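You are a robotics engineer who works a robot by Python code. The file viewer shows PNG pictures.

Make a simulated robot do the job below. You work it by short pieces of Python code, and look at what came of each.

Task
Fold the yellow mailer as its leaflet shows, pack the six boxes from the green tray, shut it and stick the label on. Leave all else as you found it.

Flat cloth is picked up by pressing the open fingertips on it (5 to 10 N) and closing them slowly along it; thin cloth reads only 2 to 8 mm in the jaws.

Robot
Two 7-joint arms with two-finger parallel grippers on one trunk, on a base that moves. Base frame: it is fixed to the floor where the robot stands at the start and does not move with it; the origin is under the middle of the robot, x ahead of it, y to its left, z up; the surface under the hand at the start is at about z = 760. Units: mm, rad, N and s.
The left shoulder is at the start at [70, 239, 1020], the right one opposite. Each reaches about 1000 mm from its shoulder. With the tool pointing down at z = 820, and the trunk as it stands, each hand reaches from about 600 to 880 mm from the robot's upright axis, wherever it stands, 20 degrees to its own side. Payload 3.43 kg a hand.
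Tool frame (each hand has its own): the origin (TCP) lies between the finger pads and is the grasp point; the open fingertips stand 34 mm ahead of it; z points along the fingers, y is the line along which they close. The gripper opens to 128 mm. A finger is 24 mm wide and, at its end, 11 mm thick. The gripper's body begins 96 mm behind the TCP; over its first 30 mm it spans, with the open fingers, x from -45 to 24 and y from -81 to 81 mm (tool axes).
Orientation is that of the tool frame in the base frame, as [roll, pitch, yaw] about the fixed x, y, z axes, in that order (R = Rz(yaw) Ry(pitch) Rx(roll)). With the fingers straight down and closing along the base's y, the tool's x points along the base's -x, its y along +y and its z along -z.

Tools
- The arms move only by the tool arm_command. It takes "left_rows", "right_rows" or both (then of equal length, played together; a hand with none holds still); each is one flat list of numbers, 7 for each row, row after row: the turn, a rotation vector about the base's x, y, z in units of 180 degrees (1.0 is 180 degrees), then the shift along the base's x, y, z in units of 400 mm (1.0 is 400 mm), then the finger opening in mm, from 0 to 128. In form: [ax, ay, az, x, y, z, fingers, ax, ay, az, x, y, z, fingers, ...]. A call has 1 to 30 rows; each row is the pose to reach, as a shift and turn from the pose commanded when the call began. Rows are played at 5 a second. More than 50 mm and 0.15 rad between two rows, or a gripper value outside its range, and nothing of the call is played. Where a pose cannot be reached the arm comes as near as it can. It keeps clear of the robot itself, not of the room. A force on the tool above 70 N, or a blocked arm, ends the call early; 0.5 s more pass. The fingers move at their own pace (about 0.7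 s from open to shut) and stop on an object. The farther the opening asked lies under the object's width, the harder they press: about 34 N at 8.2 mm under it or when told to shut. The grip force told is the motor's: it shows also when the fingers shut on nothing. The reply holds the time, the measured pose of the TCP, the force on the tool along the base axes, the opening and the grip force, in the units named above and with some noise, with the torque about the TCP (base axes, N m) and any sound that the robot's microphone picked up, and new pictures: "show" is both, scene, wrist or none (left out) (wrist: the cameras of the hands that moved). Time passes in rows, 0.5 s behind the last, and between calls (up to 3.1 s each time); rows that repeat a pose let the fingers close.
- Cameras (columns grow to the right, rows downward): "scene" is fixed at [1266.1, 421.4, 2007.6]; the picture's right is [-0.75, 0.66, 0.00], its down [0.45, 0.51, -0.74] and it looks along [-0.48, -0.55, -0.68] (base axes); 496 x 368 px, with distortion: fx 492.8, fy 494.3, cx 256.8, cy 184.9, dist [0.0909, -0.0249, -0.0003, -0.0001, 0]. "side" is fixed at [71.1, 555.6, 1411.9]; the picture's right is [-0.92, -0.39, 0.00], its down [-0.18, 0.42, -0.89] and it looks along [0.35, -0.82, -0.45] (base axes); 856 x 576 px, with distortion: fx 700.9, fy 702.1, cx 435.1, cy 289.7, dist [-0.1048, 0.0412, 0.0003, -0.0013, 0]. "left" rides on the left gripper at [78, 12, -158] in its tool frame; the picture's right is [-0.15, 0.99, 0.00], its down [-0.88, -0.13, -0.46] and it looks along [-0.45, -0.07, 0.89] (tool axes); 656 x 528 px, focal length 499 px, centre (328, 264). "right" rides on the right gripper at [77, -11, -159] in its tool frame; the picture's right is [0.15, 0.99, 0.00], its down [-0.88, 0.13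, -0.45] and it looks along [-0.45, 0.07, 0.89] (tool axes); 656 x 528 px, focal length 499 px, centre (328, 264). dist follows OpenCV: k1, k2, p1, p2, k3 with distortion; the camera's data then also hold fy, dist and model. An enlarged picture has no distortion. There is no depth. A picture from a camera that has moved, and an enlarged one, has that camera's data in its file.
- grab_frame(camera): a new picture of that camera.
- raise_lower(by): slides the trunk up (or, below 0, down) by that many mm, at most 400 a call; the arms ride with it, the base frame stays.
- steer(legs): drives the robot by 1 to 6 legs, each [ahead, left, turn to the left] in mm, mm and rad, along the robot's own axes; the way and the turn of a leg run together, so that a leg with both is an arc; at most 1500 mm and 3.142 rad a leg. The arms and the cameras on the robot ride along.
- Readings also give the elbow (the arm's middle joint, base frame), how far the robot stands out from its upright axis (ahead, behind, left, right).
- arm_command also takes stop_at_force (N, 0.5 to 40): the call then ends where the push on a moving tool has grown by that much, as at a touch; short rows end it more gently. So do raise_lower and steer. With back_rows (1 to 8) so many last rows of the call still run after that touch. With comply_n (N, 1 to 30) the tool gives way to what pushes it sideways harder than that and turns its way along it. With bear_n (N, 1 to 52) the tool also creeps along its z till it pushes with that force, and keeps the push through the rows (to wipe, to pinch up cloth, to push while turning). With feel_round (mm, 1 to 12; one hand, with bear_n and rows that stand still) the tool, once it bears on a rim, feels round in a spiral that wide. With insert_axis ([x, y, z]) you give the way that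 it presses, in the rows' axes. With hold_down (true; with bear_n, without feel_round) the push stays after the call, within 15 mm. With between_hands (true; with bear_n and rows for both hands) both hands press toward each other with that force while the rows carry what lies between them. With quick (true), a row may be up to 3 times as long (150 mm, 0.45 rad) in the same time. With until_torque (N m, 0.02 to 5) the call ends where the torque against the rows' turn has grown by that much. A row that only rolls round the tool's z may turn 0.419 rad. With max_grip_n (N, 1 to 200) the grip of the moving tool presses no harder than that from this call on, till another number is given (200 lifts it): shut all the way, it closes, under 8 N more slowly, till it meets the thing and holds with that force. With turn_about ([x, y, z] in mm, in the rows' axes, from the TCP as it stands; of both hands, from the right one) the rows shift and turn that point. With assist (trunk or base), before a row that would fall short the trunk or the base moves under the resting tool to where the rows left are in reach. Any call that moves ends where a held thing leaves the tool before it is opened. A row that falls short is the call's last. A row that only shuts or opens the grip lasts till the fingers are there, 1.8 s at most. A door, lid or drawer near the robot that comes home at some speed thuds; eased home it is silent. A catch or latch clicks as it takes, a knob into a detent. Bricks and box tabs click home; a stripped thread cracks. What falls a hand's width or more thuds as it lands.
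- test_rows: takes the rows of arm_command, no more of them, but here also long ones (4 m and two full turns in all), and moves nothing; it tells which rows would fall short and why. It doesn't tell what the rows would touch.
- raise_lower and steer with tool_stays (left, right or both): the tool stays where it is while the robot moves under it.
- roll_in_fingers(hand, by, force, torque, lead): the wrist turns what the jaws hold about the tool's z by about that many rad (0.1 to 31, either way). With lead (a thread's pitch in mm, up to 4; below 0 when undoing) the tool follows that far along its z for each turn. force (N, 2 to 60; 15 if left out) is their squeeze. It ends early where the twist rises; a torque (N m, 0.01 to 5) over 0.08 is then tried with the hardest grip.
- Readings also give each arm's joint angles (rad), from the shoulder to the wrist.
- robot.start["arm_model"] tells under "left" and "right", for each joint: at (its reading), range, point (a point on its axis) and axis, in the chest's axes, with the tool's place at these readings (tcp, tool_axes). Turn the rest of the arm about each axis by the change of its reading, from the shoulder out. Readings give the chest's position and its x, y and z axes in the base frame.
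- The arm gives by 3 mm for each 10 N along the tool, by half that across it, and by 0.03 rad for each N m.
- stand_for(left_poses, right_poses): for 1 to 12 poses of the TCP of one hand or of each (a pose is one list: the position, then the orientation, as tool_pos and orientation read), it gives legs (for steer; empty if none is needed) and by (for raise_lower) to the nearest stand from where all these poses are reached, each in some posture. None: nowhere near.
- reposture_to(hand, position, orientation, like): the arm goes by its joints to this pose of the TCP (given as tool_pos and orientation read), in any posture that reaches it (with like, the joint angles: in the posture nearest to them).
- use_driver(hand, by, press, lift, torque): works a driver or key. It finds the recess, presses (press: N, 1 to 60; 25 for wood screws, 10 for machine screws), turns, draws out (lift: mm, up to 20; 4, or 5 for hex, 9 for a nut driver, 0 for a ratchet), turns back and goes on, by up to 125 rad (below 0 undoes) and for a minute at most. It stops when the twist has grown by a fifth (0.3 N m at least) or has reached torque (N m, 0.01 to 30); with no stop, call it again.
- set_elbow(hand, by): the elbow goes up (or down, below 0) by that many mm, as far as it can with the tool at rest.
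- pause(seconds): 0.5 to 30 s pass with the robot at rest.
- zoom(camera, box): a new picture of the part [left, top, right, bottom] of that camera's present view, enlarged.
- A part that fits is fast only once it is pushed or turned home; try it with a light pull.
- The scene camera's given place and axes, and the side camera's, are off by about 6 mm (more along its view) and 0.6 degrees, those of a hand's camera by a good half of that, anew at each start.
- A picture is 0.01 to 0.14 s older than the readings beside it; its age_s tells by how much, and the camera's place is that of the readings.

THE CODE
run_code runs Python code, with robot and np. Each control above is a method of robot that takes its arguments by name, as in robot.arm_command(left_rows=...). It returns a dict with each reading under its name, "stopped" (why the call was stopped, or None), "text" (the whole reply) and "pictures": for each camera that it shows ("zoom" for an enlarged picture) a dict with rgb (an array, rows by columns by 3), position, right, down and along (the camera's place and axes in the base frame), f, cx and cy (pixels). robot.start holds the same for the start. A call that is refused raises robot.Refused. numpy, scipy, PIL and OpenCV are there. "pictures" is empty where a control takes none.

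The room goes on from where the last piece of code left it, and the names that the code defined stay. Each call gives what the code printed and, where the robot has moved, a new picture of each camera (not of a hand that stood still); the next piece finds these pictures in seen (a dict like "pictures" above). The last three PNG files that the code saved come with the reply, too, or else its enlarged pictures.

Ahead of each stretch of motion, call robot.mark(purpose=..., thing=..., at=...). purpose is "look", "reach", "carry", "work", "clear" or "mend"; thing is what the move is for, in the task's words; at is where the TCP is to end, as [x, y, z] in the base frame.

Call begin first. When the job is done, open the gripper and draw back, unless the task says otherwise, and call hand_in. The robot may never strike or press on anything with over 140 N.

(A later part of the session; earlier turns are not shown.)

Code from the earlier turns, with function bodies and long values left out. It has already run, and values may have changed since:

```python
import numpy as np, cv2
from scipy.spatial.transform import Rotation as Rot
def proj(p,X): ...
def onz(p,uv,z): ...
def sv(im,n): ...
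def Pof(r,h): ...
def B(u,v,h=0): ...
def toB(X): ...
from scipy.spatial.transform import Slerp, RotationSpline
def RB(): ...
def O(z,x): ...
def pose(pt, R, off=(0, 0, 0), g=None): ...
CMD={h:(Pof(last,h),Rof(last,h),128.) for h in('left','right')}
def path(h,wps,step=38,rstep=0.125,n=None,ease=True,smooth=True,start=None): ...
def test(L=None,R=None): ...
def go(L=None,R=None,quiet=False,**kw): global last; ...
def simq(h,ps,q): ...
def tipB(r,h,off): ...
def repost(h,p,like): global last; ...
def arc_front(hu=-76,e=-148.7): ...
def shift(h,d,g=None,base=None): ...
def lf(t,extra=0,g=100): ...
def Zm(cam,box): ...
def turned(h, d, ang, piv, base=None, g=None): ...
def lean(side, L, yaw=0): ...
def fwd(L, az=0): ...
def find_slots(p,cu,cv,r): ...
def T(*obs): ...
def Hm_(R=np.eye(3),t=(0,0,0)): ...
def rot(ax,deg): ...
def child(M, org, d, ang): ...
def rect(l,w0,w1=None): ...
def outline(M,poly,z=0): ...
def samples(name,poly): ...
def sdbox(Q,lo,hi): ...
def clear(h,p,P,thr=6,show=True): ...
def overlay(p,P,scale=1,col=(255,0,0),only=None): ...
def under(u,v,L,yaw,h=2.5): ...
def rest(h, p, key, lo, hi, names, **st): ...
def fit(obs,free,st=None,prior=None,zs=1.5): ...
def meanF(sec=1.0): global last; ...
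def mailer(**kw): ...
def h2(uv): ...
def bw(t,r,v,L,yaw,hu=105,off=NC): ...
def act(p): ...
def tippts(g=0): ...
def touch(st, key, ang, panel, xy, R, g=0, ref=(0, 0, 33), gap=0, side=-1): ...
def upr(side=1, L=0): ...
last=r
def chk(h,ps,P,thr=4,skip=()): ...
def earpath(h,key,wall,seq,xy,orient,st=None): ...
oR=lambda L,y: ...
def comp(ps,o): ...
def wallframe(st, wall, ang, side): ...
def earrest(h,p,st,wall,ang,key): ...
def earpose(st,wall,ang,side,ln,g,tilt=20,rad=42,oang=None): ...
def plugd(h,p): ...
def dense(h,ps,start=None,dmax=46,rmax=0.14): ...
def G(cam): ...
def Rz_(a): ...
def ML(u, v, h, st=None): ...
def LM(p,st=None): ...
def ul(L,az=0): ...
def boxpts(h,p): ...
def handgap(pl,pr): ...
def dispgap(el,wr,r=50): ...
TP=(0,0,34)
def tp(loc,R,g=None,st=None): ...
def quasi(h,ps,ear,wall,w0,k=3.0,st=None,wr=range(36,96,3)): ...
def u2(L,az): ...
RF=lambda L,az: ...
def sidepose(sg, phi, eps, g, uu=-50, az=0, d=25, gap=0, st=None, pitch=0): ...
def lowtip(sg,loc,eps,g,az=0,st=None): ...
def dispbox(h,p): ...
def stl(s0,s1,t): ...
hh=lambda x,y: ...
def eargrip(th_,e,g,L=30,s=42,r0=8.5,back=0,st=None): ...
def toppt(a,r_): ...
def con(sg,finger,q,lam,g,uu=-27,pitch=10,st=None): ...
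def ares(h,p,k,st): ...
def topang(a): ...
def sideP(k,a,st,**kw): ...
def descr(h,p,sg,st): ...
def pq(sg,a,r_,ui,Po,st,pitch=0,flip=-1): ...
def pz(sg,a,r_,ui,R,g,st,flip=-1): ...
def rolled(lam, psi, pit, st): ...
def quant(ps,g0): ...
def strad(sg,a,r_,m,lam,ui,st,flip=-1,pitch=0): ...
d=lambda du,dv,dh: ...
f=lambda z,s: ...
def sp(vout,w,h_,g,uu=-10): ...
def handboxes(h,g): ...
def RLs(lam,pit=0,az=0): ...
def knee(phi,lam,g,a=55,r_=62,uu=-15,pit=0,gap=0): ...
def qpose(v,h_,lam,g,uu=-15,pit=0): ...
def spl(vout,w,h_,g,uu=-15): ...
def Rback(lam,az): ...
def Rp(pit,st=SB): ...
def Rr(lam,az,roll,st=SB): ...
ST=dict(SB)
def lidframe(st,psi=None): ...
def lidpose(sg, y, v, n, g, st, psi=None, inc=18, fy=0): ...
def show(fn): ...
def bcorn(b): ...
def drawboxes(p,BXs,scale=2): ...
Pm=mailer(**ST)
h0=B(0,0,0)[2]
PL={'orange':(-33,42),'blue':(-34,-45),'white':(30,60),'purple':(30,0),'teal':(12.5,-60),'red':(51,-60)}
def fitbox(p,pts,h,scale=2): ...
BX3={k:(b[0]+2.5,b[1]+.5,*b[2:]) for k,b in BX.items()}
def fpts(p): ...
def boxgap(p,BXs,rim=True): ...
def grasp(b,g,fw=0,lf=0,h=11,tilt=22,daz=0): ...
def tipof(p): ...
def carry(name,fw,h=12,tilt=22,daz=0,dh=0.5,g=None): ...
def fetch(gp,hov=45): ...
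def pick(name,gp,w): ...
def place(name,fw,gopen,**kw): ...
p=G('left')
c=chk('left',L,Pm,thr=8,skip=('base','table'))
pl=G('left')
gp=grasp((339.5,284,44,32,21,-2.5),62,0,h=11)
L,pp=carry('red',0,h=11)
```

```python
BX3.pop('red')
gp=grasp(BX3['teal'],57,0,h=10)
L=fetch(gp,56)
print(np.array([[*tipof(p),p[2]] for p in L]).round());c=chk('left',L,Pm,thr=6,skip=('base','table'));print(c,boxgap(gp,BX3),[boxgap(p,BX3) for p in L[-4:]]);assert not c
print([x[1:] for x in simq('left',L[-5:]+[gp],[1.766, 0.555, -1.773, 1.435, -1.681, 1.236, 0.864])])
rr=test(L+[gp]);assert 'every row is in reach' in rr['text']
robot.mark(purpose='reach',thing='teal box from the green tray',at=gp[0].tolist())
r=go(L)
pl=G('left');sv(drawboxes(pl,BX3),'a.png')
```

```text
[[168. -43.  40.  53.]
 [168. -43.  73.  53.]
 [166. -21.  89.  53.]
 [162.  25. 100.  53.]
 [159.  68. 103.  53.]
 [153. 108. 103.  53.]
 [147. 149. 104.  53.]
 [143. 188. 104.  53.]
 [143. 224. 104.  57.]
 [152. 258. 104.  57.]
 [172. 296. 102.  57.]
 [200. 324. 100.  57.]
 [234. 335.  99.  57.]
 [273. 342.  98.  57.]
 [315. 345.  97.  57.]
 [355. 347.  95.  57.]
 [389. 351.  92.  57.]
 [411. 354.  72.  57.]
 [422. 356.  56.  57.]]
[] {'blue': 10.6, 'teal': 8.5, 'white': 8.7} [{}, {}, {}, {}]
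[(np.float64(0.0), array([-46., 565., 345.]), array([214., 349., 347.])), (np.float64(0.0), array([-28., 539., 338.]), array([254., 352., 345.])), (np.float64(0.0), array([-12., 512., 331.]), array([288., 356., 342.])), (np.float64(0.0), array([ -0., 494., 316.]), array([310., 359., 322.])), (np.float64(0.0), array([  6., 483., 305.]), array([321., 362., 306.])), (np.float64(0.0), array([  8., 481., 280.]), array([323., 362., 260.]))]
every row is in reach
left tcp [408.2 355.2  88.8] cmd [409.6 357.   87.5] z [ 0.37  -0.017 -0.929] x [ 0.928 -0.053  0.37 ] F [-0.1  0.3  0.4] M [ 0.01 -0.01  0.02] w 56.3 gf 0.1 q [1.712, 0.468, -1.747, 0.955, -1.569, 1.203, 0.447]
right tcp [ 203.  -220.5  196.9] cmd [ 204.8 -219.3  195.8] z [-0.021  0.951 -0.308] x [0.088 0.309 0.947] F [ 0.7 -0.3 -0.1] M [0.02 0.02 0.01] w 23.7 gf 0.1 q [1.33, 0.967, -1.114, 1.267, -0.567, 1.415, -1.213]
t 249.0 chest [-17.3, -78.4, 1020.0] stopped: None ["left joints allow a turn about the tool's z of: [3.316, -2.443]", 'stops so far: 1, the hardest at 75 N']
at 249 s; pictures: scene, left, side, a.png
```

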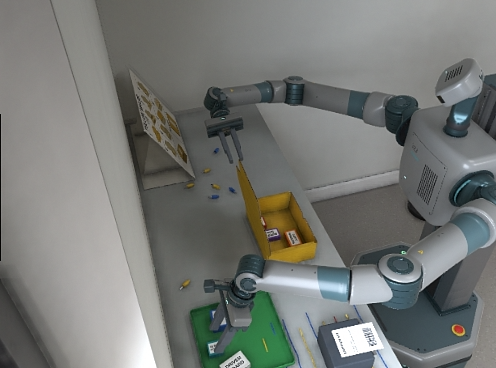

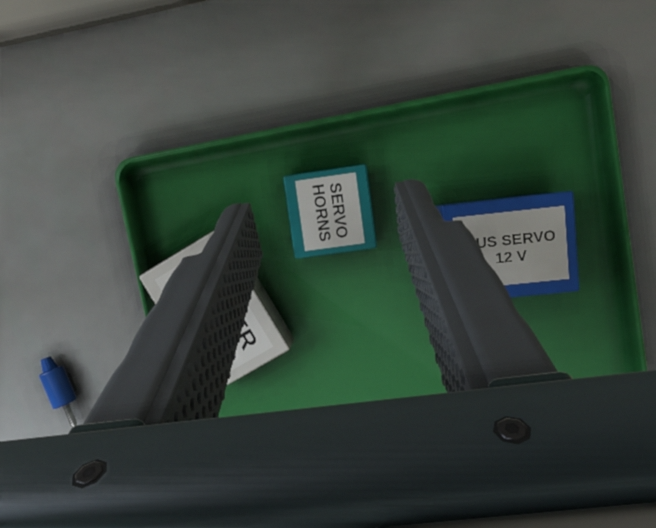

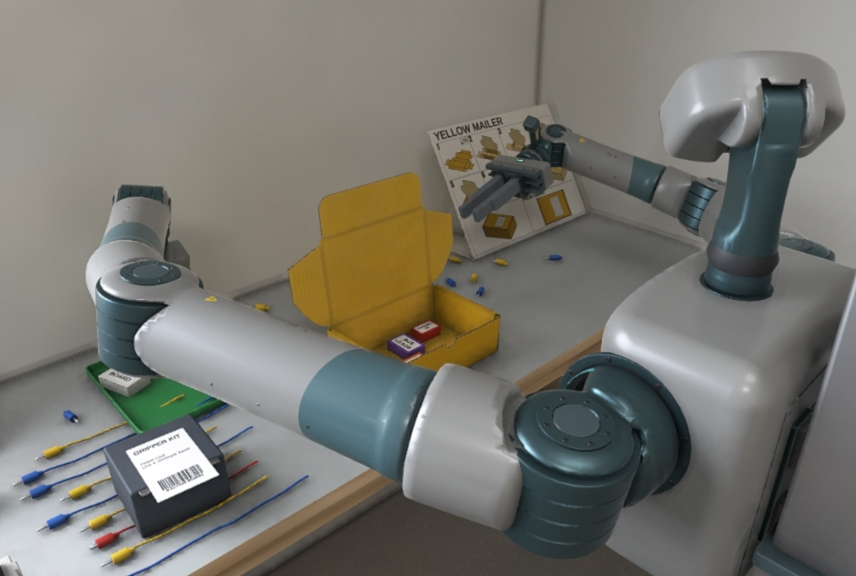

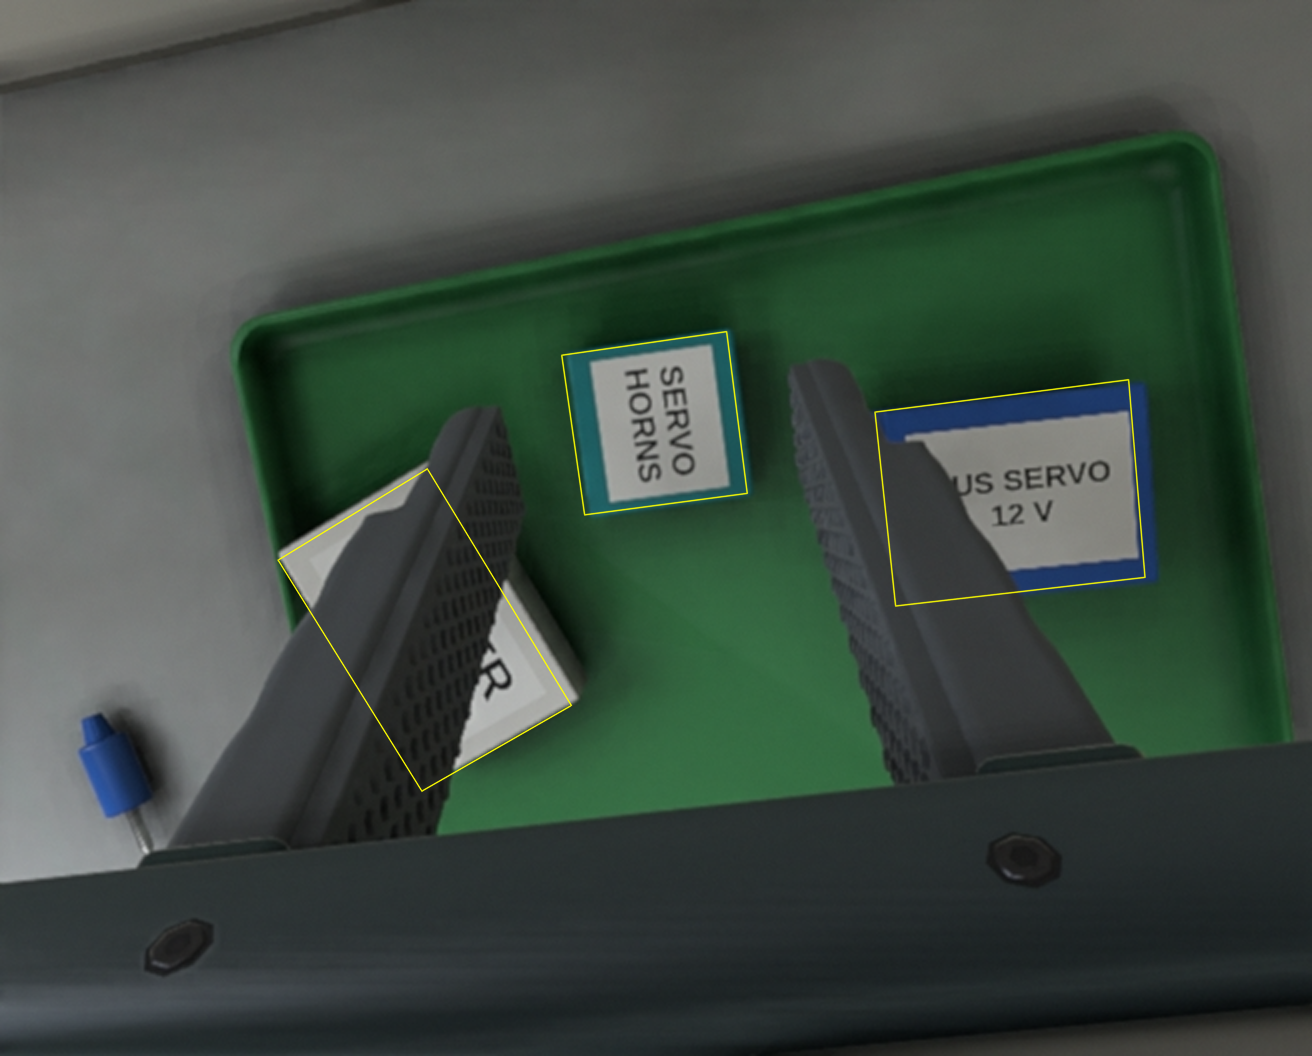

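```python
PL['teal']=(11.3,-61.5)
gp=grasp((425.3,356.8,40,39,18,-3),57,0,h=9)
pick('teal',gp,40)
L,pp=carry('teal',0,h=9);print(np.array([tipof(p) for p in L]).round())
r=place('teal',0,50,h=9)
```

```text
picked teal w 39.1 gf 16.8 F [0.1, -0.5, -1.1] None [411.9 356.2  42.4] [412.6 357.5  40.5]
[[425. 357.  33.]
 [415. 356.  56.]
 [377. 351.  71.]
 [336. 346.  81.]
 [299. 343.  89.]
 [261. 341.  95.]
 [225. 336. 100.]
 [195. 324. 103.]
 [171. 296. 107.]
 [154. 260. 109.]
 [142. 226. 110.]
 [135. 191. 110.]
 [131. 154. 110.]
 [129. 116. 109.]
 [128.  79. 108.]
 [127.  40. 107.]
 [128.  -5.  98.]
 [128. -38.  83.]
 [128. -42.  62.]
 [128. -42.  30.]
 [128. -42.  10.]]
[] 71
left tcp [114.  -44.7  41.6] cmd [115.7 -42.2  41. ] z [ 0.374 -0.013 -0.927] x [ 0.927 -0.013  0.375] F [-0.4  0.1 -0.6] M [-0.   -0.02  0.03] w 50.1 gf 0.1 q [1.794, -0.002, -1.817, 1.745, -1.785, 1.346, 1.775]
right tcp [ 203.3 -220.8  196.6] cmd [ 204.8 -219.3  195.8] z [-0.02   0.951 -0.308] x [0.089 0.308 0.947] F [-0.3  0.6  0.4] M [ 0.01 -0.03  0.  ] w 23.7 gf 0.1 q [1.328, 0.965, -1.115, 1.267, -0.569, 1.412, -1.215]
t 256.8 chest [-17.6, -79.6, 1022.7] stopped: None ['left_mean force: [0.31, 0.04, -0.39]', 'right_mean force: [0.1, 0.17, 0.21]', "left joints allow a turn about the tool's z of: [4.712, -1.571]", 'stops so far: 1, the hardest at 75 N']
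at 257 s; pictures: scene, left, side
```

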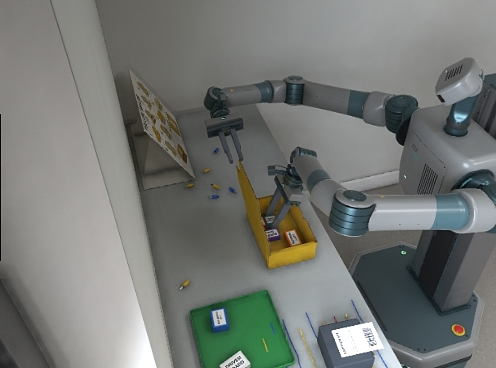

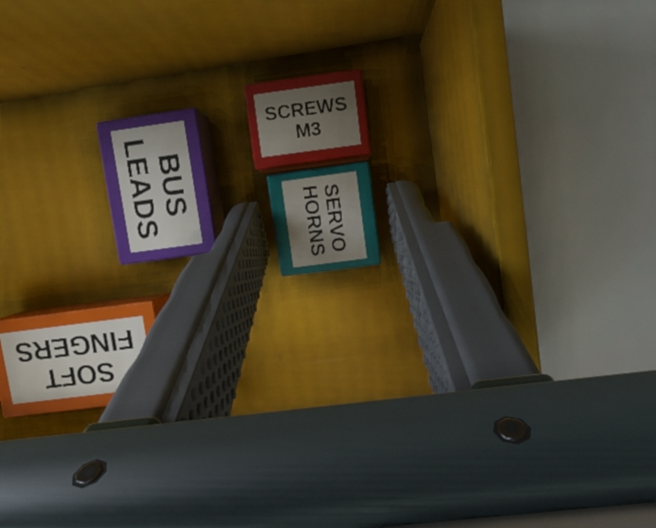

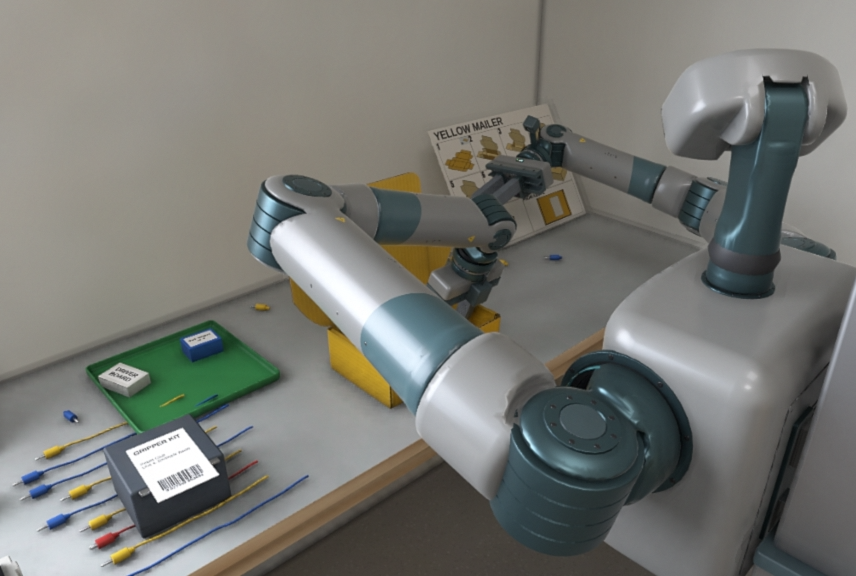

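```python
BX3.pop('teal');BX3['blue']=(393,276.8,56.5,45,29,-3.5)
for uv in((232,360),(255,470),(295,628),(1292,740),(1218,170)): print(toB(onz(pl,hh(*uv),h0+16)).round(1))
for uv in((278,552),(430,462),(577,697)): print(toB(onz(pl,hh(*uv),h0+22)).round(1))
print(bcorn(BX3['white']).round(1))
p=G('left')
for k,pts,h in(('teal',[(268,176),(369,164),(380,263),(281,275)],19),('purple',[(98,123),(193,109),(213,252),(120,264)],21),('red',[(246,85),(360,70),(369,153),(255,169)],22)):
    b=fitbox(p,pts,h,1);print(k,LM(np.array([b[0],b[1],0])).round(1),b[2:])
print(LM(toB(onz(p,(152,298),h0+25))).round(1))
for fw in(-10,-15,-20):
  for g,lf in((60,-4),(58,-3)):
    for daz in (0,-6): print(fw,g,lf,daz,boxgap(grasp(BX3['white'],g,fw,lf,h=11,daz=daz),BX3))
```

```text
[459.4 456.4  16. ]
[431.8 456.9  16. ]
[390.8 455.8  16. ]
[320.3 218.3  16. ]
[457.2 217.6  16. ]
[410.8 453.   22. ]
[425.4 411.1  22. ]
[362.3 387.2  22. ]
[[409.  453.5  22. ]
 [424.  412.2  22. ]
 [360.6 389.1  22. ]
 [345.6 430.4  22. ]]
teal [  9.1 -63.3   0. ] (39.5, 38.9, 19.0, -1.6)
purple [30.3  0.3  0. ] (37.9, 55.4, 21.0, -1.4)
red [ 47.5 -62.1   0. ] (43.7, 31.2, 22.0, -1.8)
[-12.1   7.4  25. ]
-10 60 -4 0 {'white': 4.0, 'rim': -1.4}
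-10 60 -4 -6 {'white': 2.7, 'rim': -1.7}
-10 58 -3 0 {'white': 4.0, 'rim': -1.4}
-10 58 -3 -6 {'white': 2.7, 'rim': -1.7}
-15 60 -4 0 {'white': 4.0, 'rim': -0.9}
-15 60 -4 -6 {'white': 2.7, 'rim': -1.5}
-15 58 -3 0 {'white': 4.0, 'rim': -0.9}
-15 58 -3 -6 {'white': 2.7, 'rim': -1.4}
-20 60 -4 0 {'white': 4.0, 'rim': -0.5}
-20 60 -4 -6 {'white': 2.7, 'rim': -0.5}
-20 58 -3 0 {'white': 4.0, 'rim': -0.5}
-20 58 -3 -6 {'white': 2.7, 'rim': -0.5}
at 257 s; pictures: none, as the robot has not moved
```

```python
BX3['white']=(385.8,420.3,44,67.5,22,20)
RIM=[((229,218,0),(233,457,16)),((459,218,0),(463,457,16)),((229,218,0),(463,222,16)),((229,453.2,0),(463,457,16))]
for fw in(-20,-23,-26):
  for g,lf in((60,-5),(60,-4.5)):
    for hq in (11,13): print(fw,g,lf,hq,boxgap(grasp(BX3['white'],g,fw,lf,h=hq),BX3))
```

```text
-20 60 -5 11 {'white': 3.0, 'rim': 1.6}
-20 60 -5 13 {'white': 3.0, 'rim': 2.2}
-20 60 -4.5 11 {'white': 3.5, 'rim': 1.2}
-20 60 -4.5 13 {'white': 3.5, 'rim': 1.9}
-23 60 -5 11 {'white': 3.0, 'rim': 2.7}
-23 60 -5 13 {'white': 3.0, 'rim': 3.1}
-23 60 -4.5 11 {'white': 3.5, 'rim': 2.2}
-23 60 -4.5 13 {'white': 3.5, 'rim': 2.7}
-26 60 -5 11 {'white': 3.0, 'rim': 3.7}
-26 60 -5 13 {'white': 3.0, 'rim': 4.0}
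-26 60 -4.5 11 {'white': 3.5, 'rim': 3.2}
-26 60 -4.5 13 {'white': 3.5, 'rim': 3.5}
at 257 s; pictures: none, as the robot has not moved
```

```python
gp=grasp(BX3['white'],60,-24,-5,h=12)
L=fetch(gp,46)
print(np.array([[*tipof(p),p[2]] for p in L]).round());c=chk('left',L,Pm,thr=6,skip=('base','table'));print(c,[boxgap(p,BX3) for p in L[-4:]],min(dispbox('left',p) for p in L));assert not c
rr=test(L+[gp]);assert 'every row is in reach' in rr['text']
robot.mark(purpose='reach',thing='white box from the green tray',at=gp[0].tolist())
r=go(L)
pl=G('left');im=drawboxes(pl,BX3)
def drawfing(im,p,gp,hs=(16,),scale=2):
    R=RB().T@gp[1]
    for sg in(1,-1):
        for hq in hs:
            c=[]
            for x,y in((-12,gp[2]/2),(12,gp[2]/2),(12,gp[2]/2+11),(-12,gp[2]/2+11)):
                a=toB(gp[0])+R@np.array([x,sg*y,0]);a=a+R[:,2]*(hq-a[2])/R[2,2];c.append(a)
            uv=np.array([proj(p,B(*x)) for x in c]).reshape(-1,2)
            cv2.polylines(im,[np.round(((uv+.5)*scale-.5)*8).astype(np.int32)],True,(255,0,0),1,cv2.LINE_AA,3)
    return im
sv(drawfing(im,pl,gp),'a.png')
```

```text
[[128. -42.  38.  50.]
 [128. -42.  72.  50.]
 [128. -22.  88.  50.]
 [127.  24. 100.  50.]
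 [128.  68. 103.  50.]
 [129. 107. 103.  50.]
 [130. 147. 104.  55.]
 [134. 186. 104.  55.]
 [141. 223. 104.  59.]
 [153. 259. 104.  59.]
 [171. 298. 103.  59.]
 [195. 328. 101.  59.]
 [226. 346.  98.  59.]
 [263. 363.  95.  59.]
 [299. 380.  89.  59.]
 [331. 394.  81.  59.]
 [352. 403.  61.  59.]
 [363. 407.  46.  60.]]
[] [{}, {}, {}, {}] 52
every row is in reach
left tcp [349.6 402.2  78.3] cmd [351.  403.   77.5] z [ 0.348  0.124 -0.929] x [0.874 0.316 0.37 ] F [ 1.1 -0.1 -0.4] M [ 0.   -0.01  0.02] w 59.2 gf 0.2 q [1.773, 0.613, -1.845, 1.267, -1.693, 1.264, 1.031]
right tcp [ 203.1 -220.3  196.9] cmd [ 204.8 -219.3  195.8] z [-0.021  0.951 -0.308] x [0.088 0.309 0.947] F [-0.   0.5  1.1] M [ 0.01  0.03 -0.02] w 23.7 gf 0.0 q [1.33, 0.967, -1.114, 1.267, -0.567, 1.415, -1.213]
t 261.0 chest [-17.1, -80.6, 1020.4] stopped: None ["left joints allow a turn about the tool's z of: [4.014, -1.92]", 'stops so far: 1, the hardest at 75 N']
at 261 s; pictures: scene, left, side, a.png
```

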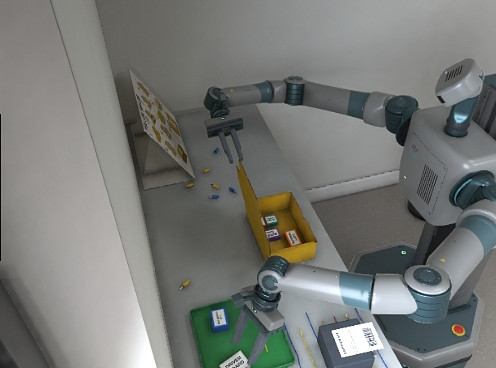

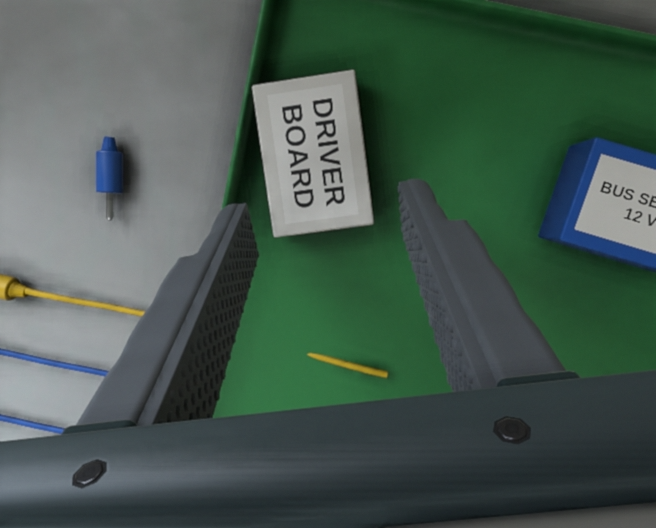

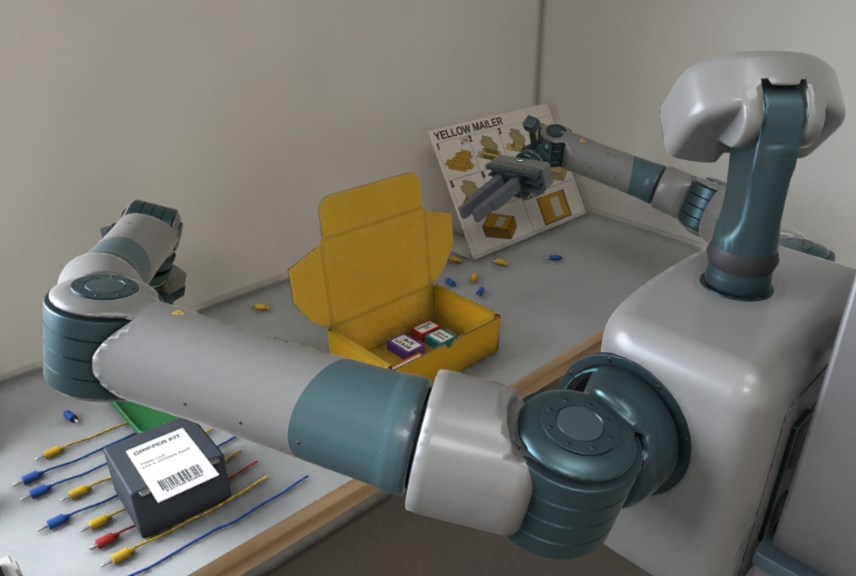

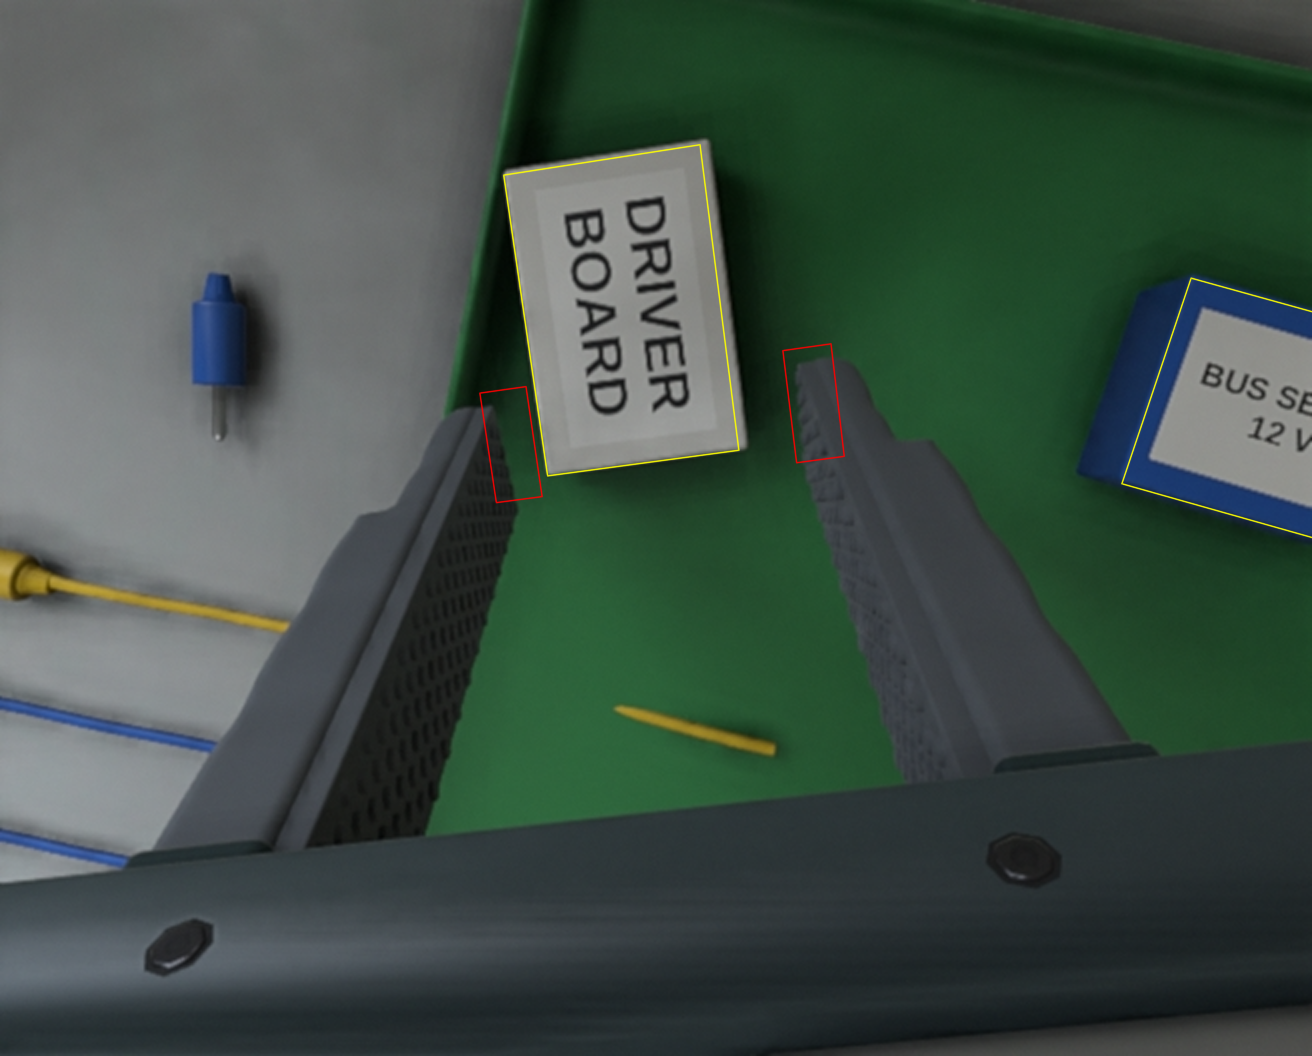

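```python
gp=grasp(BX3['white'],60,-22,-4.2,h=11)
r=go(path('left',[gp],n=2,ease=False),stop_at_force=6,quiet=True);print(r['stopped'],r['left_contact_force'],toB(Pof(r,'left')).round(1),toB(gp[0]).round(1))
assert not r['stopped']
r=go([(gp[0],gp[1],32)],max_grip_n=22)
```

```text
None [-0.5, 0.0, 0.3] [353.8 403.   42.3] [354.6 404.5  42.5]
left tcp [353.8 402.6  42.3] cmd [354.6 404.5  42.5] z [ 0.349  0.129 -0.928] x [0.872 0.32  0.372] F [-0.3 -1.   0.1] M [ 0.01 -0.01  0.02] w 45.1 gf 20.0 q [1.723, 0.607, -1.85, 1.253, -1.724, 1.216, 1.044]
right tcp [ 203.3 -220.3  196.6] cmd [ 204.8 -219.3  195.8] z [-0.019  0.951 -0.308] x [0.089 0.308 0.947] F [-0.1 -0.4 -0.5] M [-0.    0.01  0.01] w 23.7 gf 0.0 q [1.33, 0.967, -1.114, 1.267, -0.567, 1.415, -1.215]
t 263.9 chest [-16.9, -80.7, 1020.4] stopped: None ['left_mean force: [-0.05, -0.02, 0.08]', 'right_mean force: [0.02, 0.19, 0.08]', "left joints allow a turn about the tool's z of: [4.014, -1.92]", 'stops so far: 1, the hardest at 75 N']
at 264 s; pictures: scene, left, side
```

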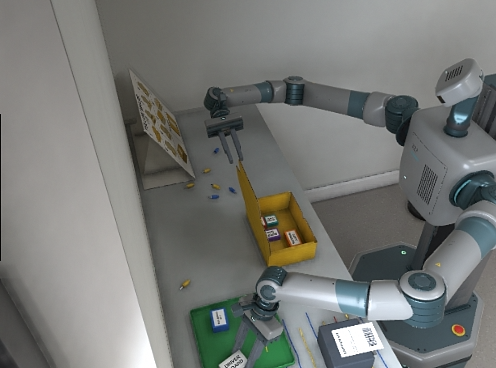

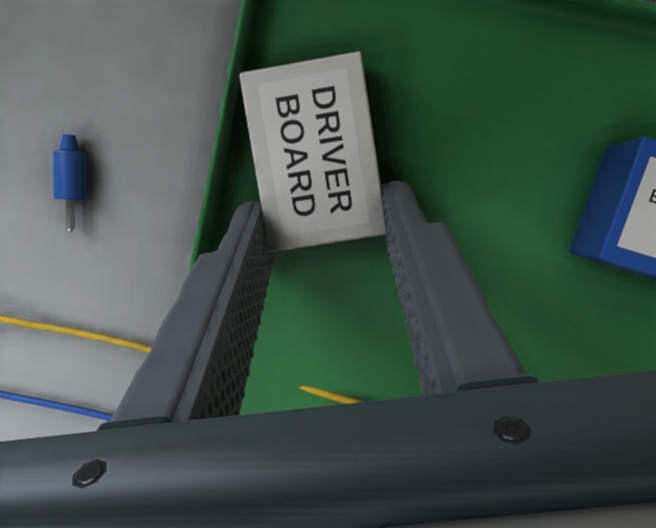

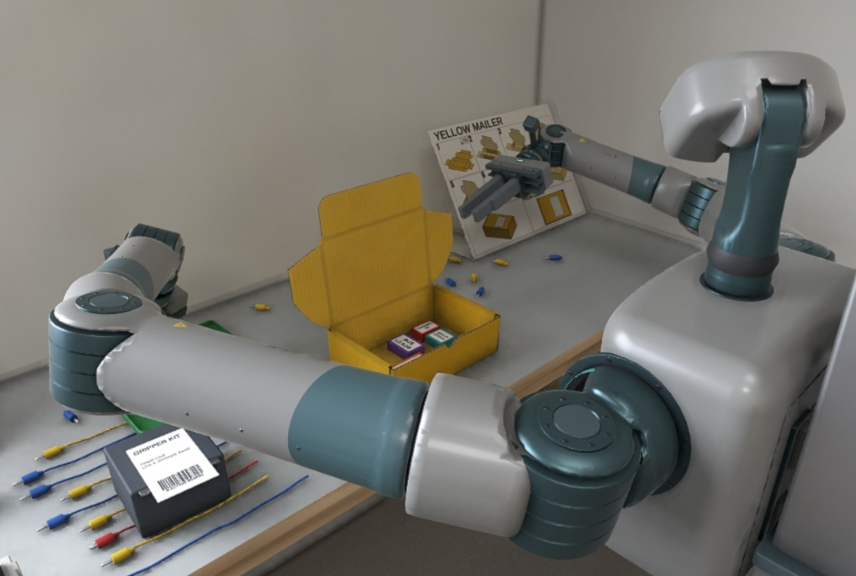

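```python
p=G('left');b=fitbox(p,[(240,72),(360,52),(385,234),(272,251)],22.5,1);t=tipB(last,'left',TP)
d=(np.array(b[:2])-t[:2])@Rz_(20.2)[:2,:2];print(b,t.round(1),d.round(1))
fw=-d[0];PL['white']=(37,62)
g=32;t0=tipof(CMD['left']);R0=CMD['left'][1];R1=fwd(22,ST['yaw']);t1=ML(37+fw,62,11.5)
sl=Slerp([0,1],Rot.from_matrix([R0,R1]));Rs=lambda s:sl([s]).as_matrix()[0]
W=[pose(t0+[0,0,34],R0,TP,g),pose((300,375,84),Rs(.2),TP,g),pose((190,322,104),Rs(.55),TP,g),pose((128,235,112),Rs(.9),TP,g),pose((t1[0]-6,t1[1]+38,108),R1,TP,g),pose((t1[0],t1[1],76),R1,TP,g),pose((t1[0],t1[1],50),R1,TP,g)]
L=path('left',W,step=40);pp=pose(t1,R1,TP,g)
print(np.array([tipof(p) for p in L]).round());c=chk('left',[(a,b_,45) for a,b_,_ in L+[pp]],Pm,thr=7,skip=('base','table'));print(c,min(dispbox('left',p) for p in L));assert not c
robot.mark(purpose='carry',thing='white box into the yellow mailer',at=pp[0].tolist())
r=go(L)
```

```text
(387.5, 417.3, 44.8, 68.2, 22.5, 21.3) [365.7 407.   10.7] [24.   2.1]
[[367. 409.  34.]
 [360. 405.  58.]
 [329. 390.  74.]
 [296. 373.  85.]
 [266. 359.  92.]
 [235. 344.  98.]
 [204. 329. 102.]
 [177. 313. 106.]
 [153. 286. 109.]
 [135. 254. 112.]
 [125. 224. 112.]
 [122. 189. 111.]
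 [123. 152. 110.]
 [126. 120. 108.]
 [131.  88.  90.]
 [132.  81.  66.]
 [132.  81.  50.]]
[] 68
left tcp [118.2  79.4  82.6] cmd [119.1  81.3  81.5] z [ 0.374 -0.013 -0.928] x [ 0.927 -0.016  0.374] F [ 0.1  0.2 -0.8] M [-0.01 -0.    0.01] w 45.1 gf 20.1 q [1.864, 0.295, -1.803, 1.981, -1.763, 1.358, 1.696]
right tcp [ 203.2 -220.6  196.6] cmd [ 204.8 -219.3  195.8] z [-0.019  0.951 -0.308] x [0.089 0.308 0.947] F [ 0.1 -0.2  0.1] M [-0.04 -0.02  0.02] w 23.7 gf 0.1 q [1.326, 0.965, -1.114, 1.267, -0.569, 1.414, -1.216]
t 267.8 chest [-18.1, -79.0, 1022.4] stopped: None ["left joints allow a turn about the tool's z of: [4.712, -1.571]", 'stops so far: 1, the hardest at 75 N']
at 268 s; pictures: scene, left, side
```

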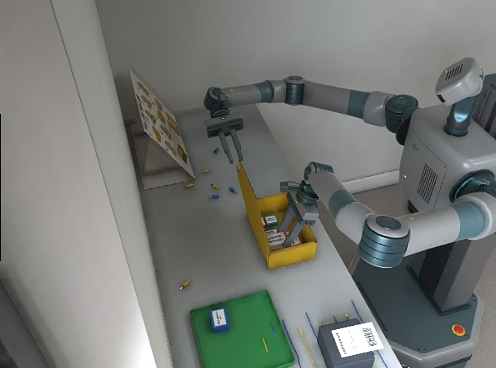

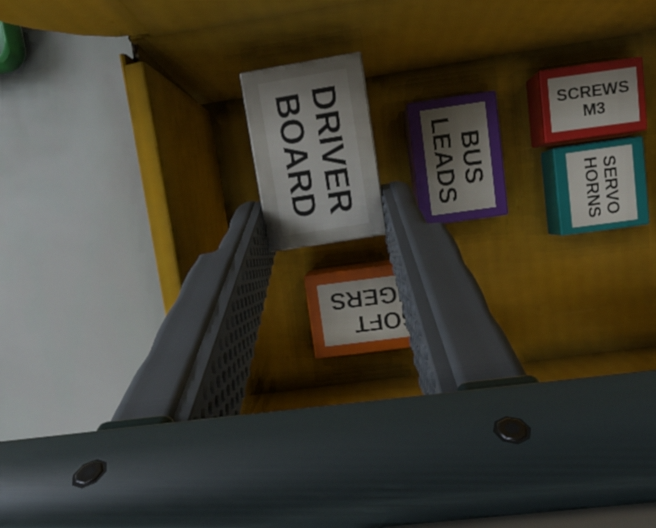

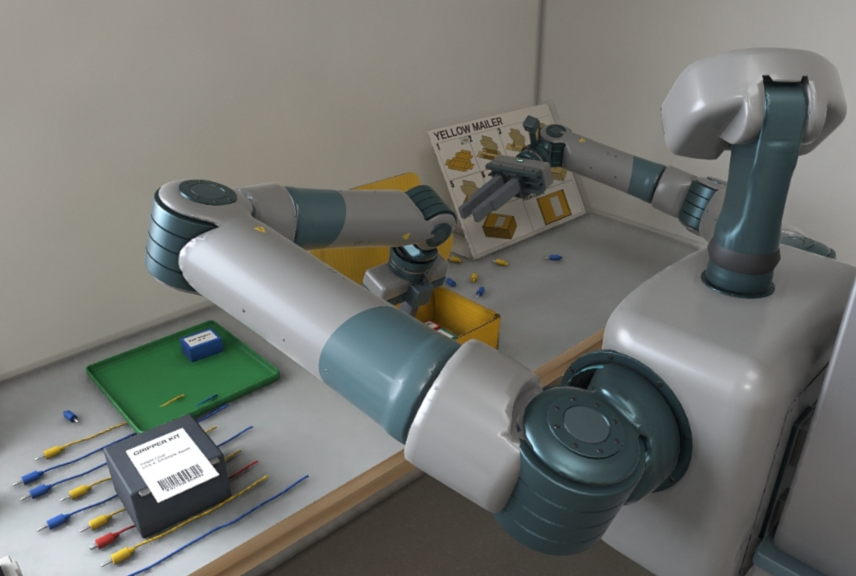

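```python
pp=pose(t1+[0,0.7,-1],R1,TP,32)
r=go(path('left',[pp],n=2,ease=False)+[pp,(pp[0],pp[1],53)])
```

```text
left tcp [118.2  79.9  42.9] cmd [119.1  82.   42. ] z [ 0.371 -0.008 -0.929] x [ 0.929 -0.016  0.371] F [ 1.4 -0.   0.5] M [-0.    0.01  0.02] w 53.1 gf 0.1 q [1.799, 0.286, -1.84, 1.984, -1.843, 1.339, 1.73]
right tcp [ 203.1 -220.7  196.7] cmd [ 204.8 -219.3  195.8] z [-0.019  0.951 -0.308] x [0.089 0.308 0.947] F [ 0.6 -0.2  0.1] M [ 0.03 -0.04  0.06] w 23.7 gf 0.1 q [1.326, 0.965, -1.114, 1.267, -0.569, 1.414, -1.216]
t 268.9 chest [-18.2, -79.1, 1022.3] stopped: None ['left_mean force: [0.26, -0.29, -0.45]', 'right_mean force: [0.24, 0.17, 0.31]', "left joints allow a turn about the tool's z of: [4.712, -1.571]", 'stops so far: 1, the hardest at 75 N']
at 269 s; pictures: scene, left, side
```

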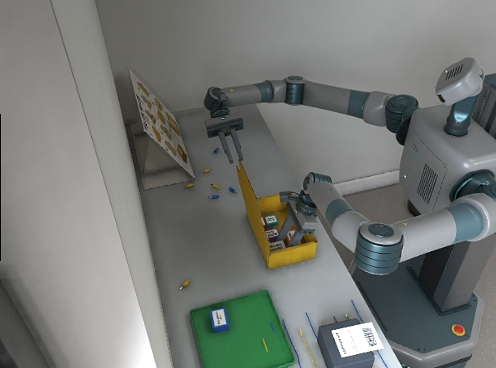

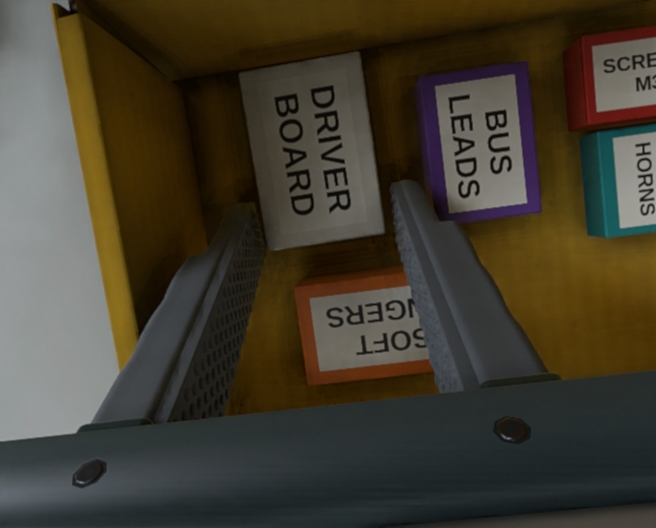

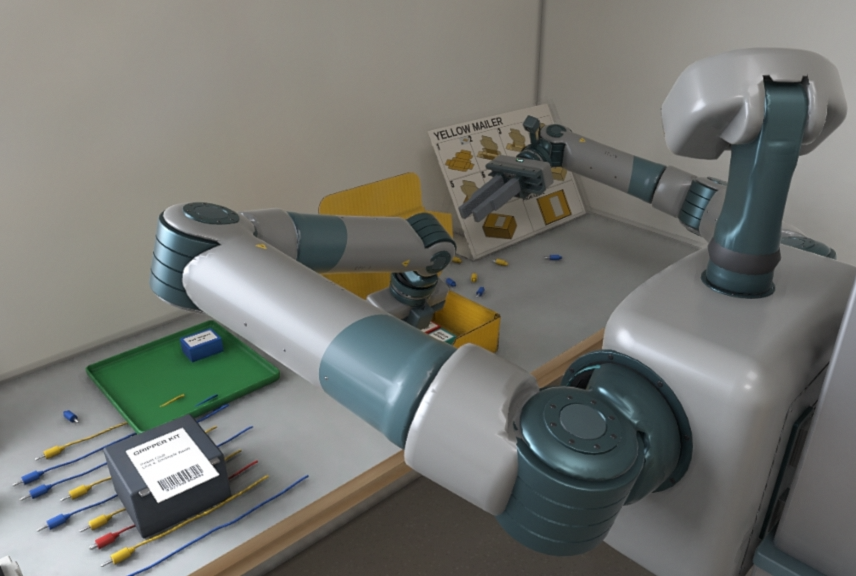

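```python
BX3.pop('white')
gp=grasp((394.3,278.3,56.5,45,29,-3.5),78,4,h=13)
L=fetch(gp,52)[:-1]
L+=path('left',[gp],start=L[-1],step=30,ease=True)
print(np.array([[*tipof(p),p[2]] for p in L]).round());c=chk('left',L,Pm,thr=5,skip=('base','table'));print(c,[boxgap(p,BX3) for p in L[-5:]]);assert not c
robot.mark(purpose='reach',thing='blue box from the green tray',at=gp[0].tolist())
r=go(L+[gp,(gp[0],gp[1],44)],max_grip_n=18)
```

```text
[[132.  82.  36.  53.]
 [132.  82.  71.  53.]
 [131. 107.  98.  53.]
 [131. 143. 103.  58.]
 [132. 183. 104.  66.]
 [139. 221. 104.  74.]
 [156. 250. 104.  78.]
 [183. 278. 102.  78.]
 [215. 295.  99.  78.]
 [252. 298.  98.  78.]
 [292. 293.  95.  78.]
 [331. 285.  92.  78.]
 [364. 281.  87.  78.]
 [385. 279.  67.  78.]
 [388. 279.  56.  78.]
 [392. 278.  39.  78.]
 [396. 278.  21.  78.]
 [398. 278.  13.  78.]]
[] [{}, {}, {'blue': 10.5}, {'blue': 9.2, 'rim': 6.5}, {'blue': 9.2, 'rim': 5.2}]
left tcp [383.8 277.9  45.8] cmd [385.6 278.8  44.5] z [ 0.372 -0.023 -0.928] x [ 0.926 -0.055  0.373] F [0.1 0.4 0.7] M [ 0.02  0.02 -0.03] w 57.6 gf 16.2 q [1.681, 0.422, -1.796, 1.117, -1.639, 1.143, 0.674]
right tcp [ 203.3 -220.7  196.5] cmd [ 204.8 -219.3  195.8] z [-0.02   0.951 -0.308] x [0.089 0.308 0.947] F [-0.9  0.3  0.5] M [-0.    0.03 -0.02] w 23.7 gf 0.1 q [1.325, 0.967, -1.114, 1.267, -0.567, 1.414, -1.22]
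t 274.4 chest [-17.5, -80.2, 1023.8] stopped: None ['left_mean force: [-0.07, 0.12, 0.05]', 'right_mean force: [-0.14, 0.03, -0.14]', "left joints allow a turn about the tool's z of: [3.665, -2.269]", 'stops so far: 1, the hardest at 75 N']
at 274 s; pictures: scene, left, side
```

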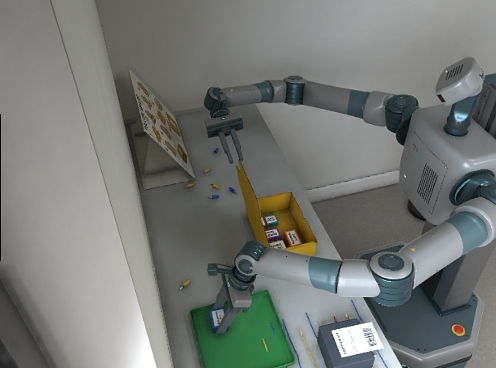

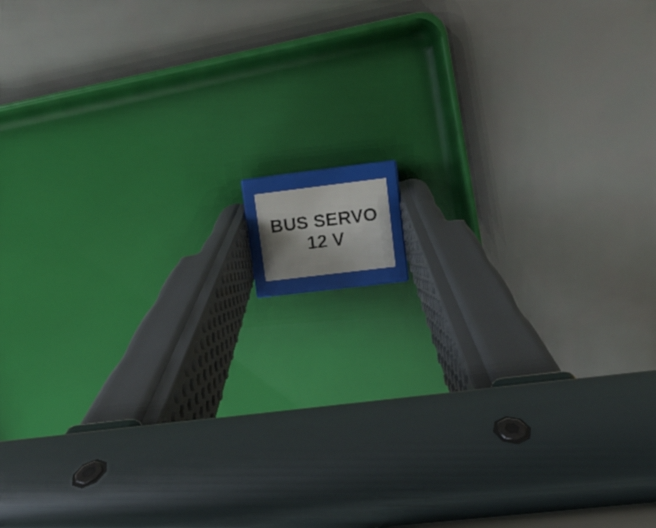

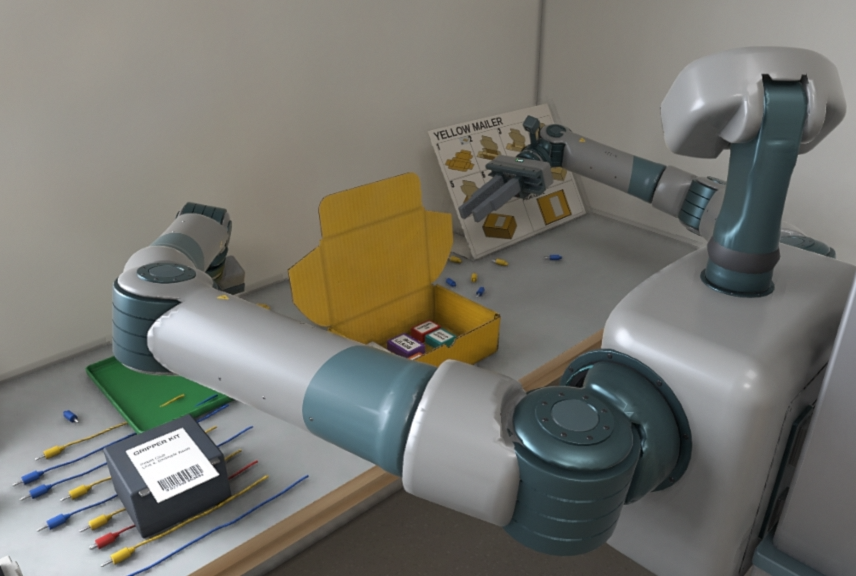

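```python
p=G('left');b=fitbox(p,[(241,180),(396,161),(408,281),(257,296)],30,1);t=tipB(last,'left',TP)
d=(np.array(b[:2])-t[:2])@Rz_(-3.5)[:2,:2];print(b,t.round(1),d.round(1))
PL['blue']=(-34.5,-43)
r=place('blue',float(-d[0]),68,h=13,dh=0.8)
```

```text
(392.8, 276.9, 57.7, 44.4, 30.0, -4.5) [396.4 277.2  14.3] [-3.6 -0.5]
[] 96
left tcp [ 71.  -24.7  45. ] cmd [ 73.8 -23.1  45.3] z [ 0.374 -0.009 -0.928] x [ 0.927 -0.017  0.374] F [ 0.4  0.8 -0.2] M [0.03 0.   0.01] w 68.4 gf 0.1 q [1.822, 0.03, -1.819, 1.906, -1.791, 1.37, 1.895]
right tcp [ 203.2 -220.7  196.5] cmd [ 204.8 -219.3  195.8] z [-0.018  0.951 -0.308] x [0.089 0.308 0.947] F [ 0.7  0.6 -0.3] M [-0.02  0.   -0.02] w 23.7 gf 0.0 q [1.328, 0.965, -1.115, 1.267, -0.569, 1.414, -1.215]
t 279.1 chest [-18.1, -80.2, 1022.8] stopped: None ['left_mean force: [0.5, -0.22, -0.36]', 'right_mean force: [-0.14, 0.18, -0.25]', "left joints allow a turn about the tool's z of: [4.887, -1.396]", 'stops so far: 1, the hardest at 75 N']
at 279 s; pictures: scene, left, side
```

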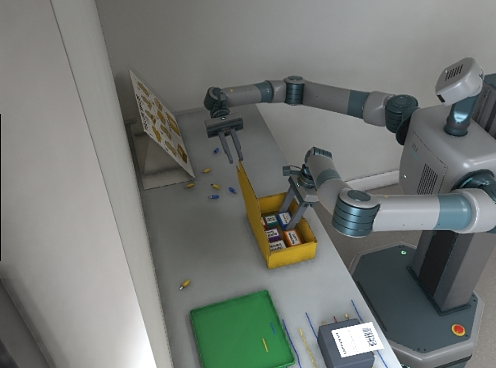

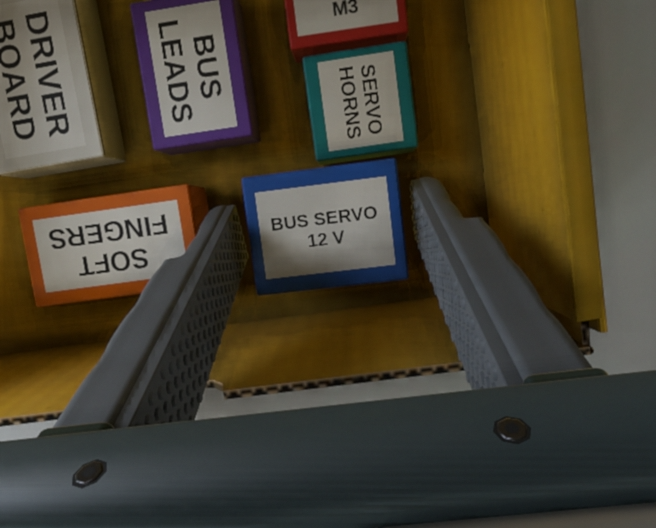

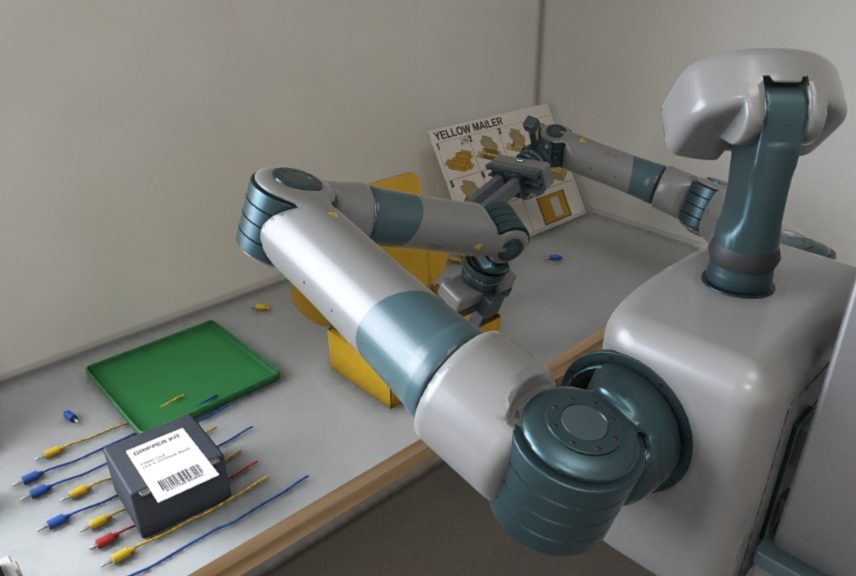

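```python
pr=G('right');Pm=mailer(**ST)
for k in('lid','flap','dL','dR','F','Bk'):
    if k in Pm: print(k,np.round(Pm[k][1],1).tolist())
print(Pm.keys(),[x.round(3) for x in lidframe(ST)])
im=overlay(pr,Pm,2);sv(im,'a.png')
z=Zm('scene',[215,140,345,280]);sv(overlay(z,Pm,2),'b.png')
```

```text
lid [[0.0, -110.0], [149.0, -110.0], [149.0, 110.0], [0.0, 110.0]]
flap [[0, -105], [46, -104], [60, -98], [66, -84], [66, 84], [60, 98], [46, 104], [0, 105]]
dL [[0.0, -2.0], [10.0, -4.0], [23.0, -12.0], [40.0, -28.0], [52.0, -45.0], [64.0, -66.0], [64.0, -120.0], [0.0, -142.0]]
dR [[0, 2], [10, 4], [23, 12], [40, 28], [52, 45], [64, 66], [64, 120], [0, 142]]
F [[0.0, -118.0], [72.5, -118.0], [72.5, 118.0], [0.0, 118.0]]
Bk [[0.0, -118.0], [73.0, -118.0], [73.0, 118.0], [0.0, 118.0]]
dict_keys(['base', 'F', 'Bk', 'eBL', 'eBR', 'eFR', 'eFL', 'lid', 'dL', 'dR', 'flap', 'oL', 'sL', 'iL', 'oR', 'sR', 'iR']) [array([201.061,  18.143,  73.552]), array([ 0.09 , -0.001,  0.996]), array([ 0.014,  1.   , -0.   ]), array([-0.996,  0.014,  0.09 ])]
at 279 s; pictures: a.png, b.png
```

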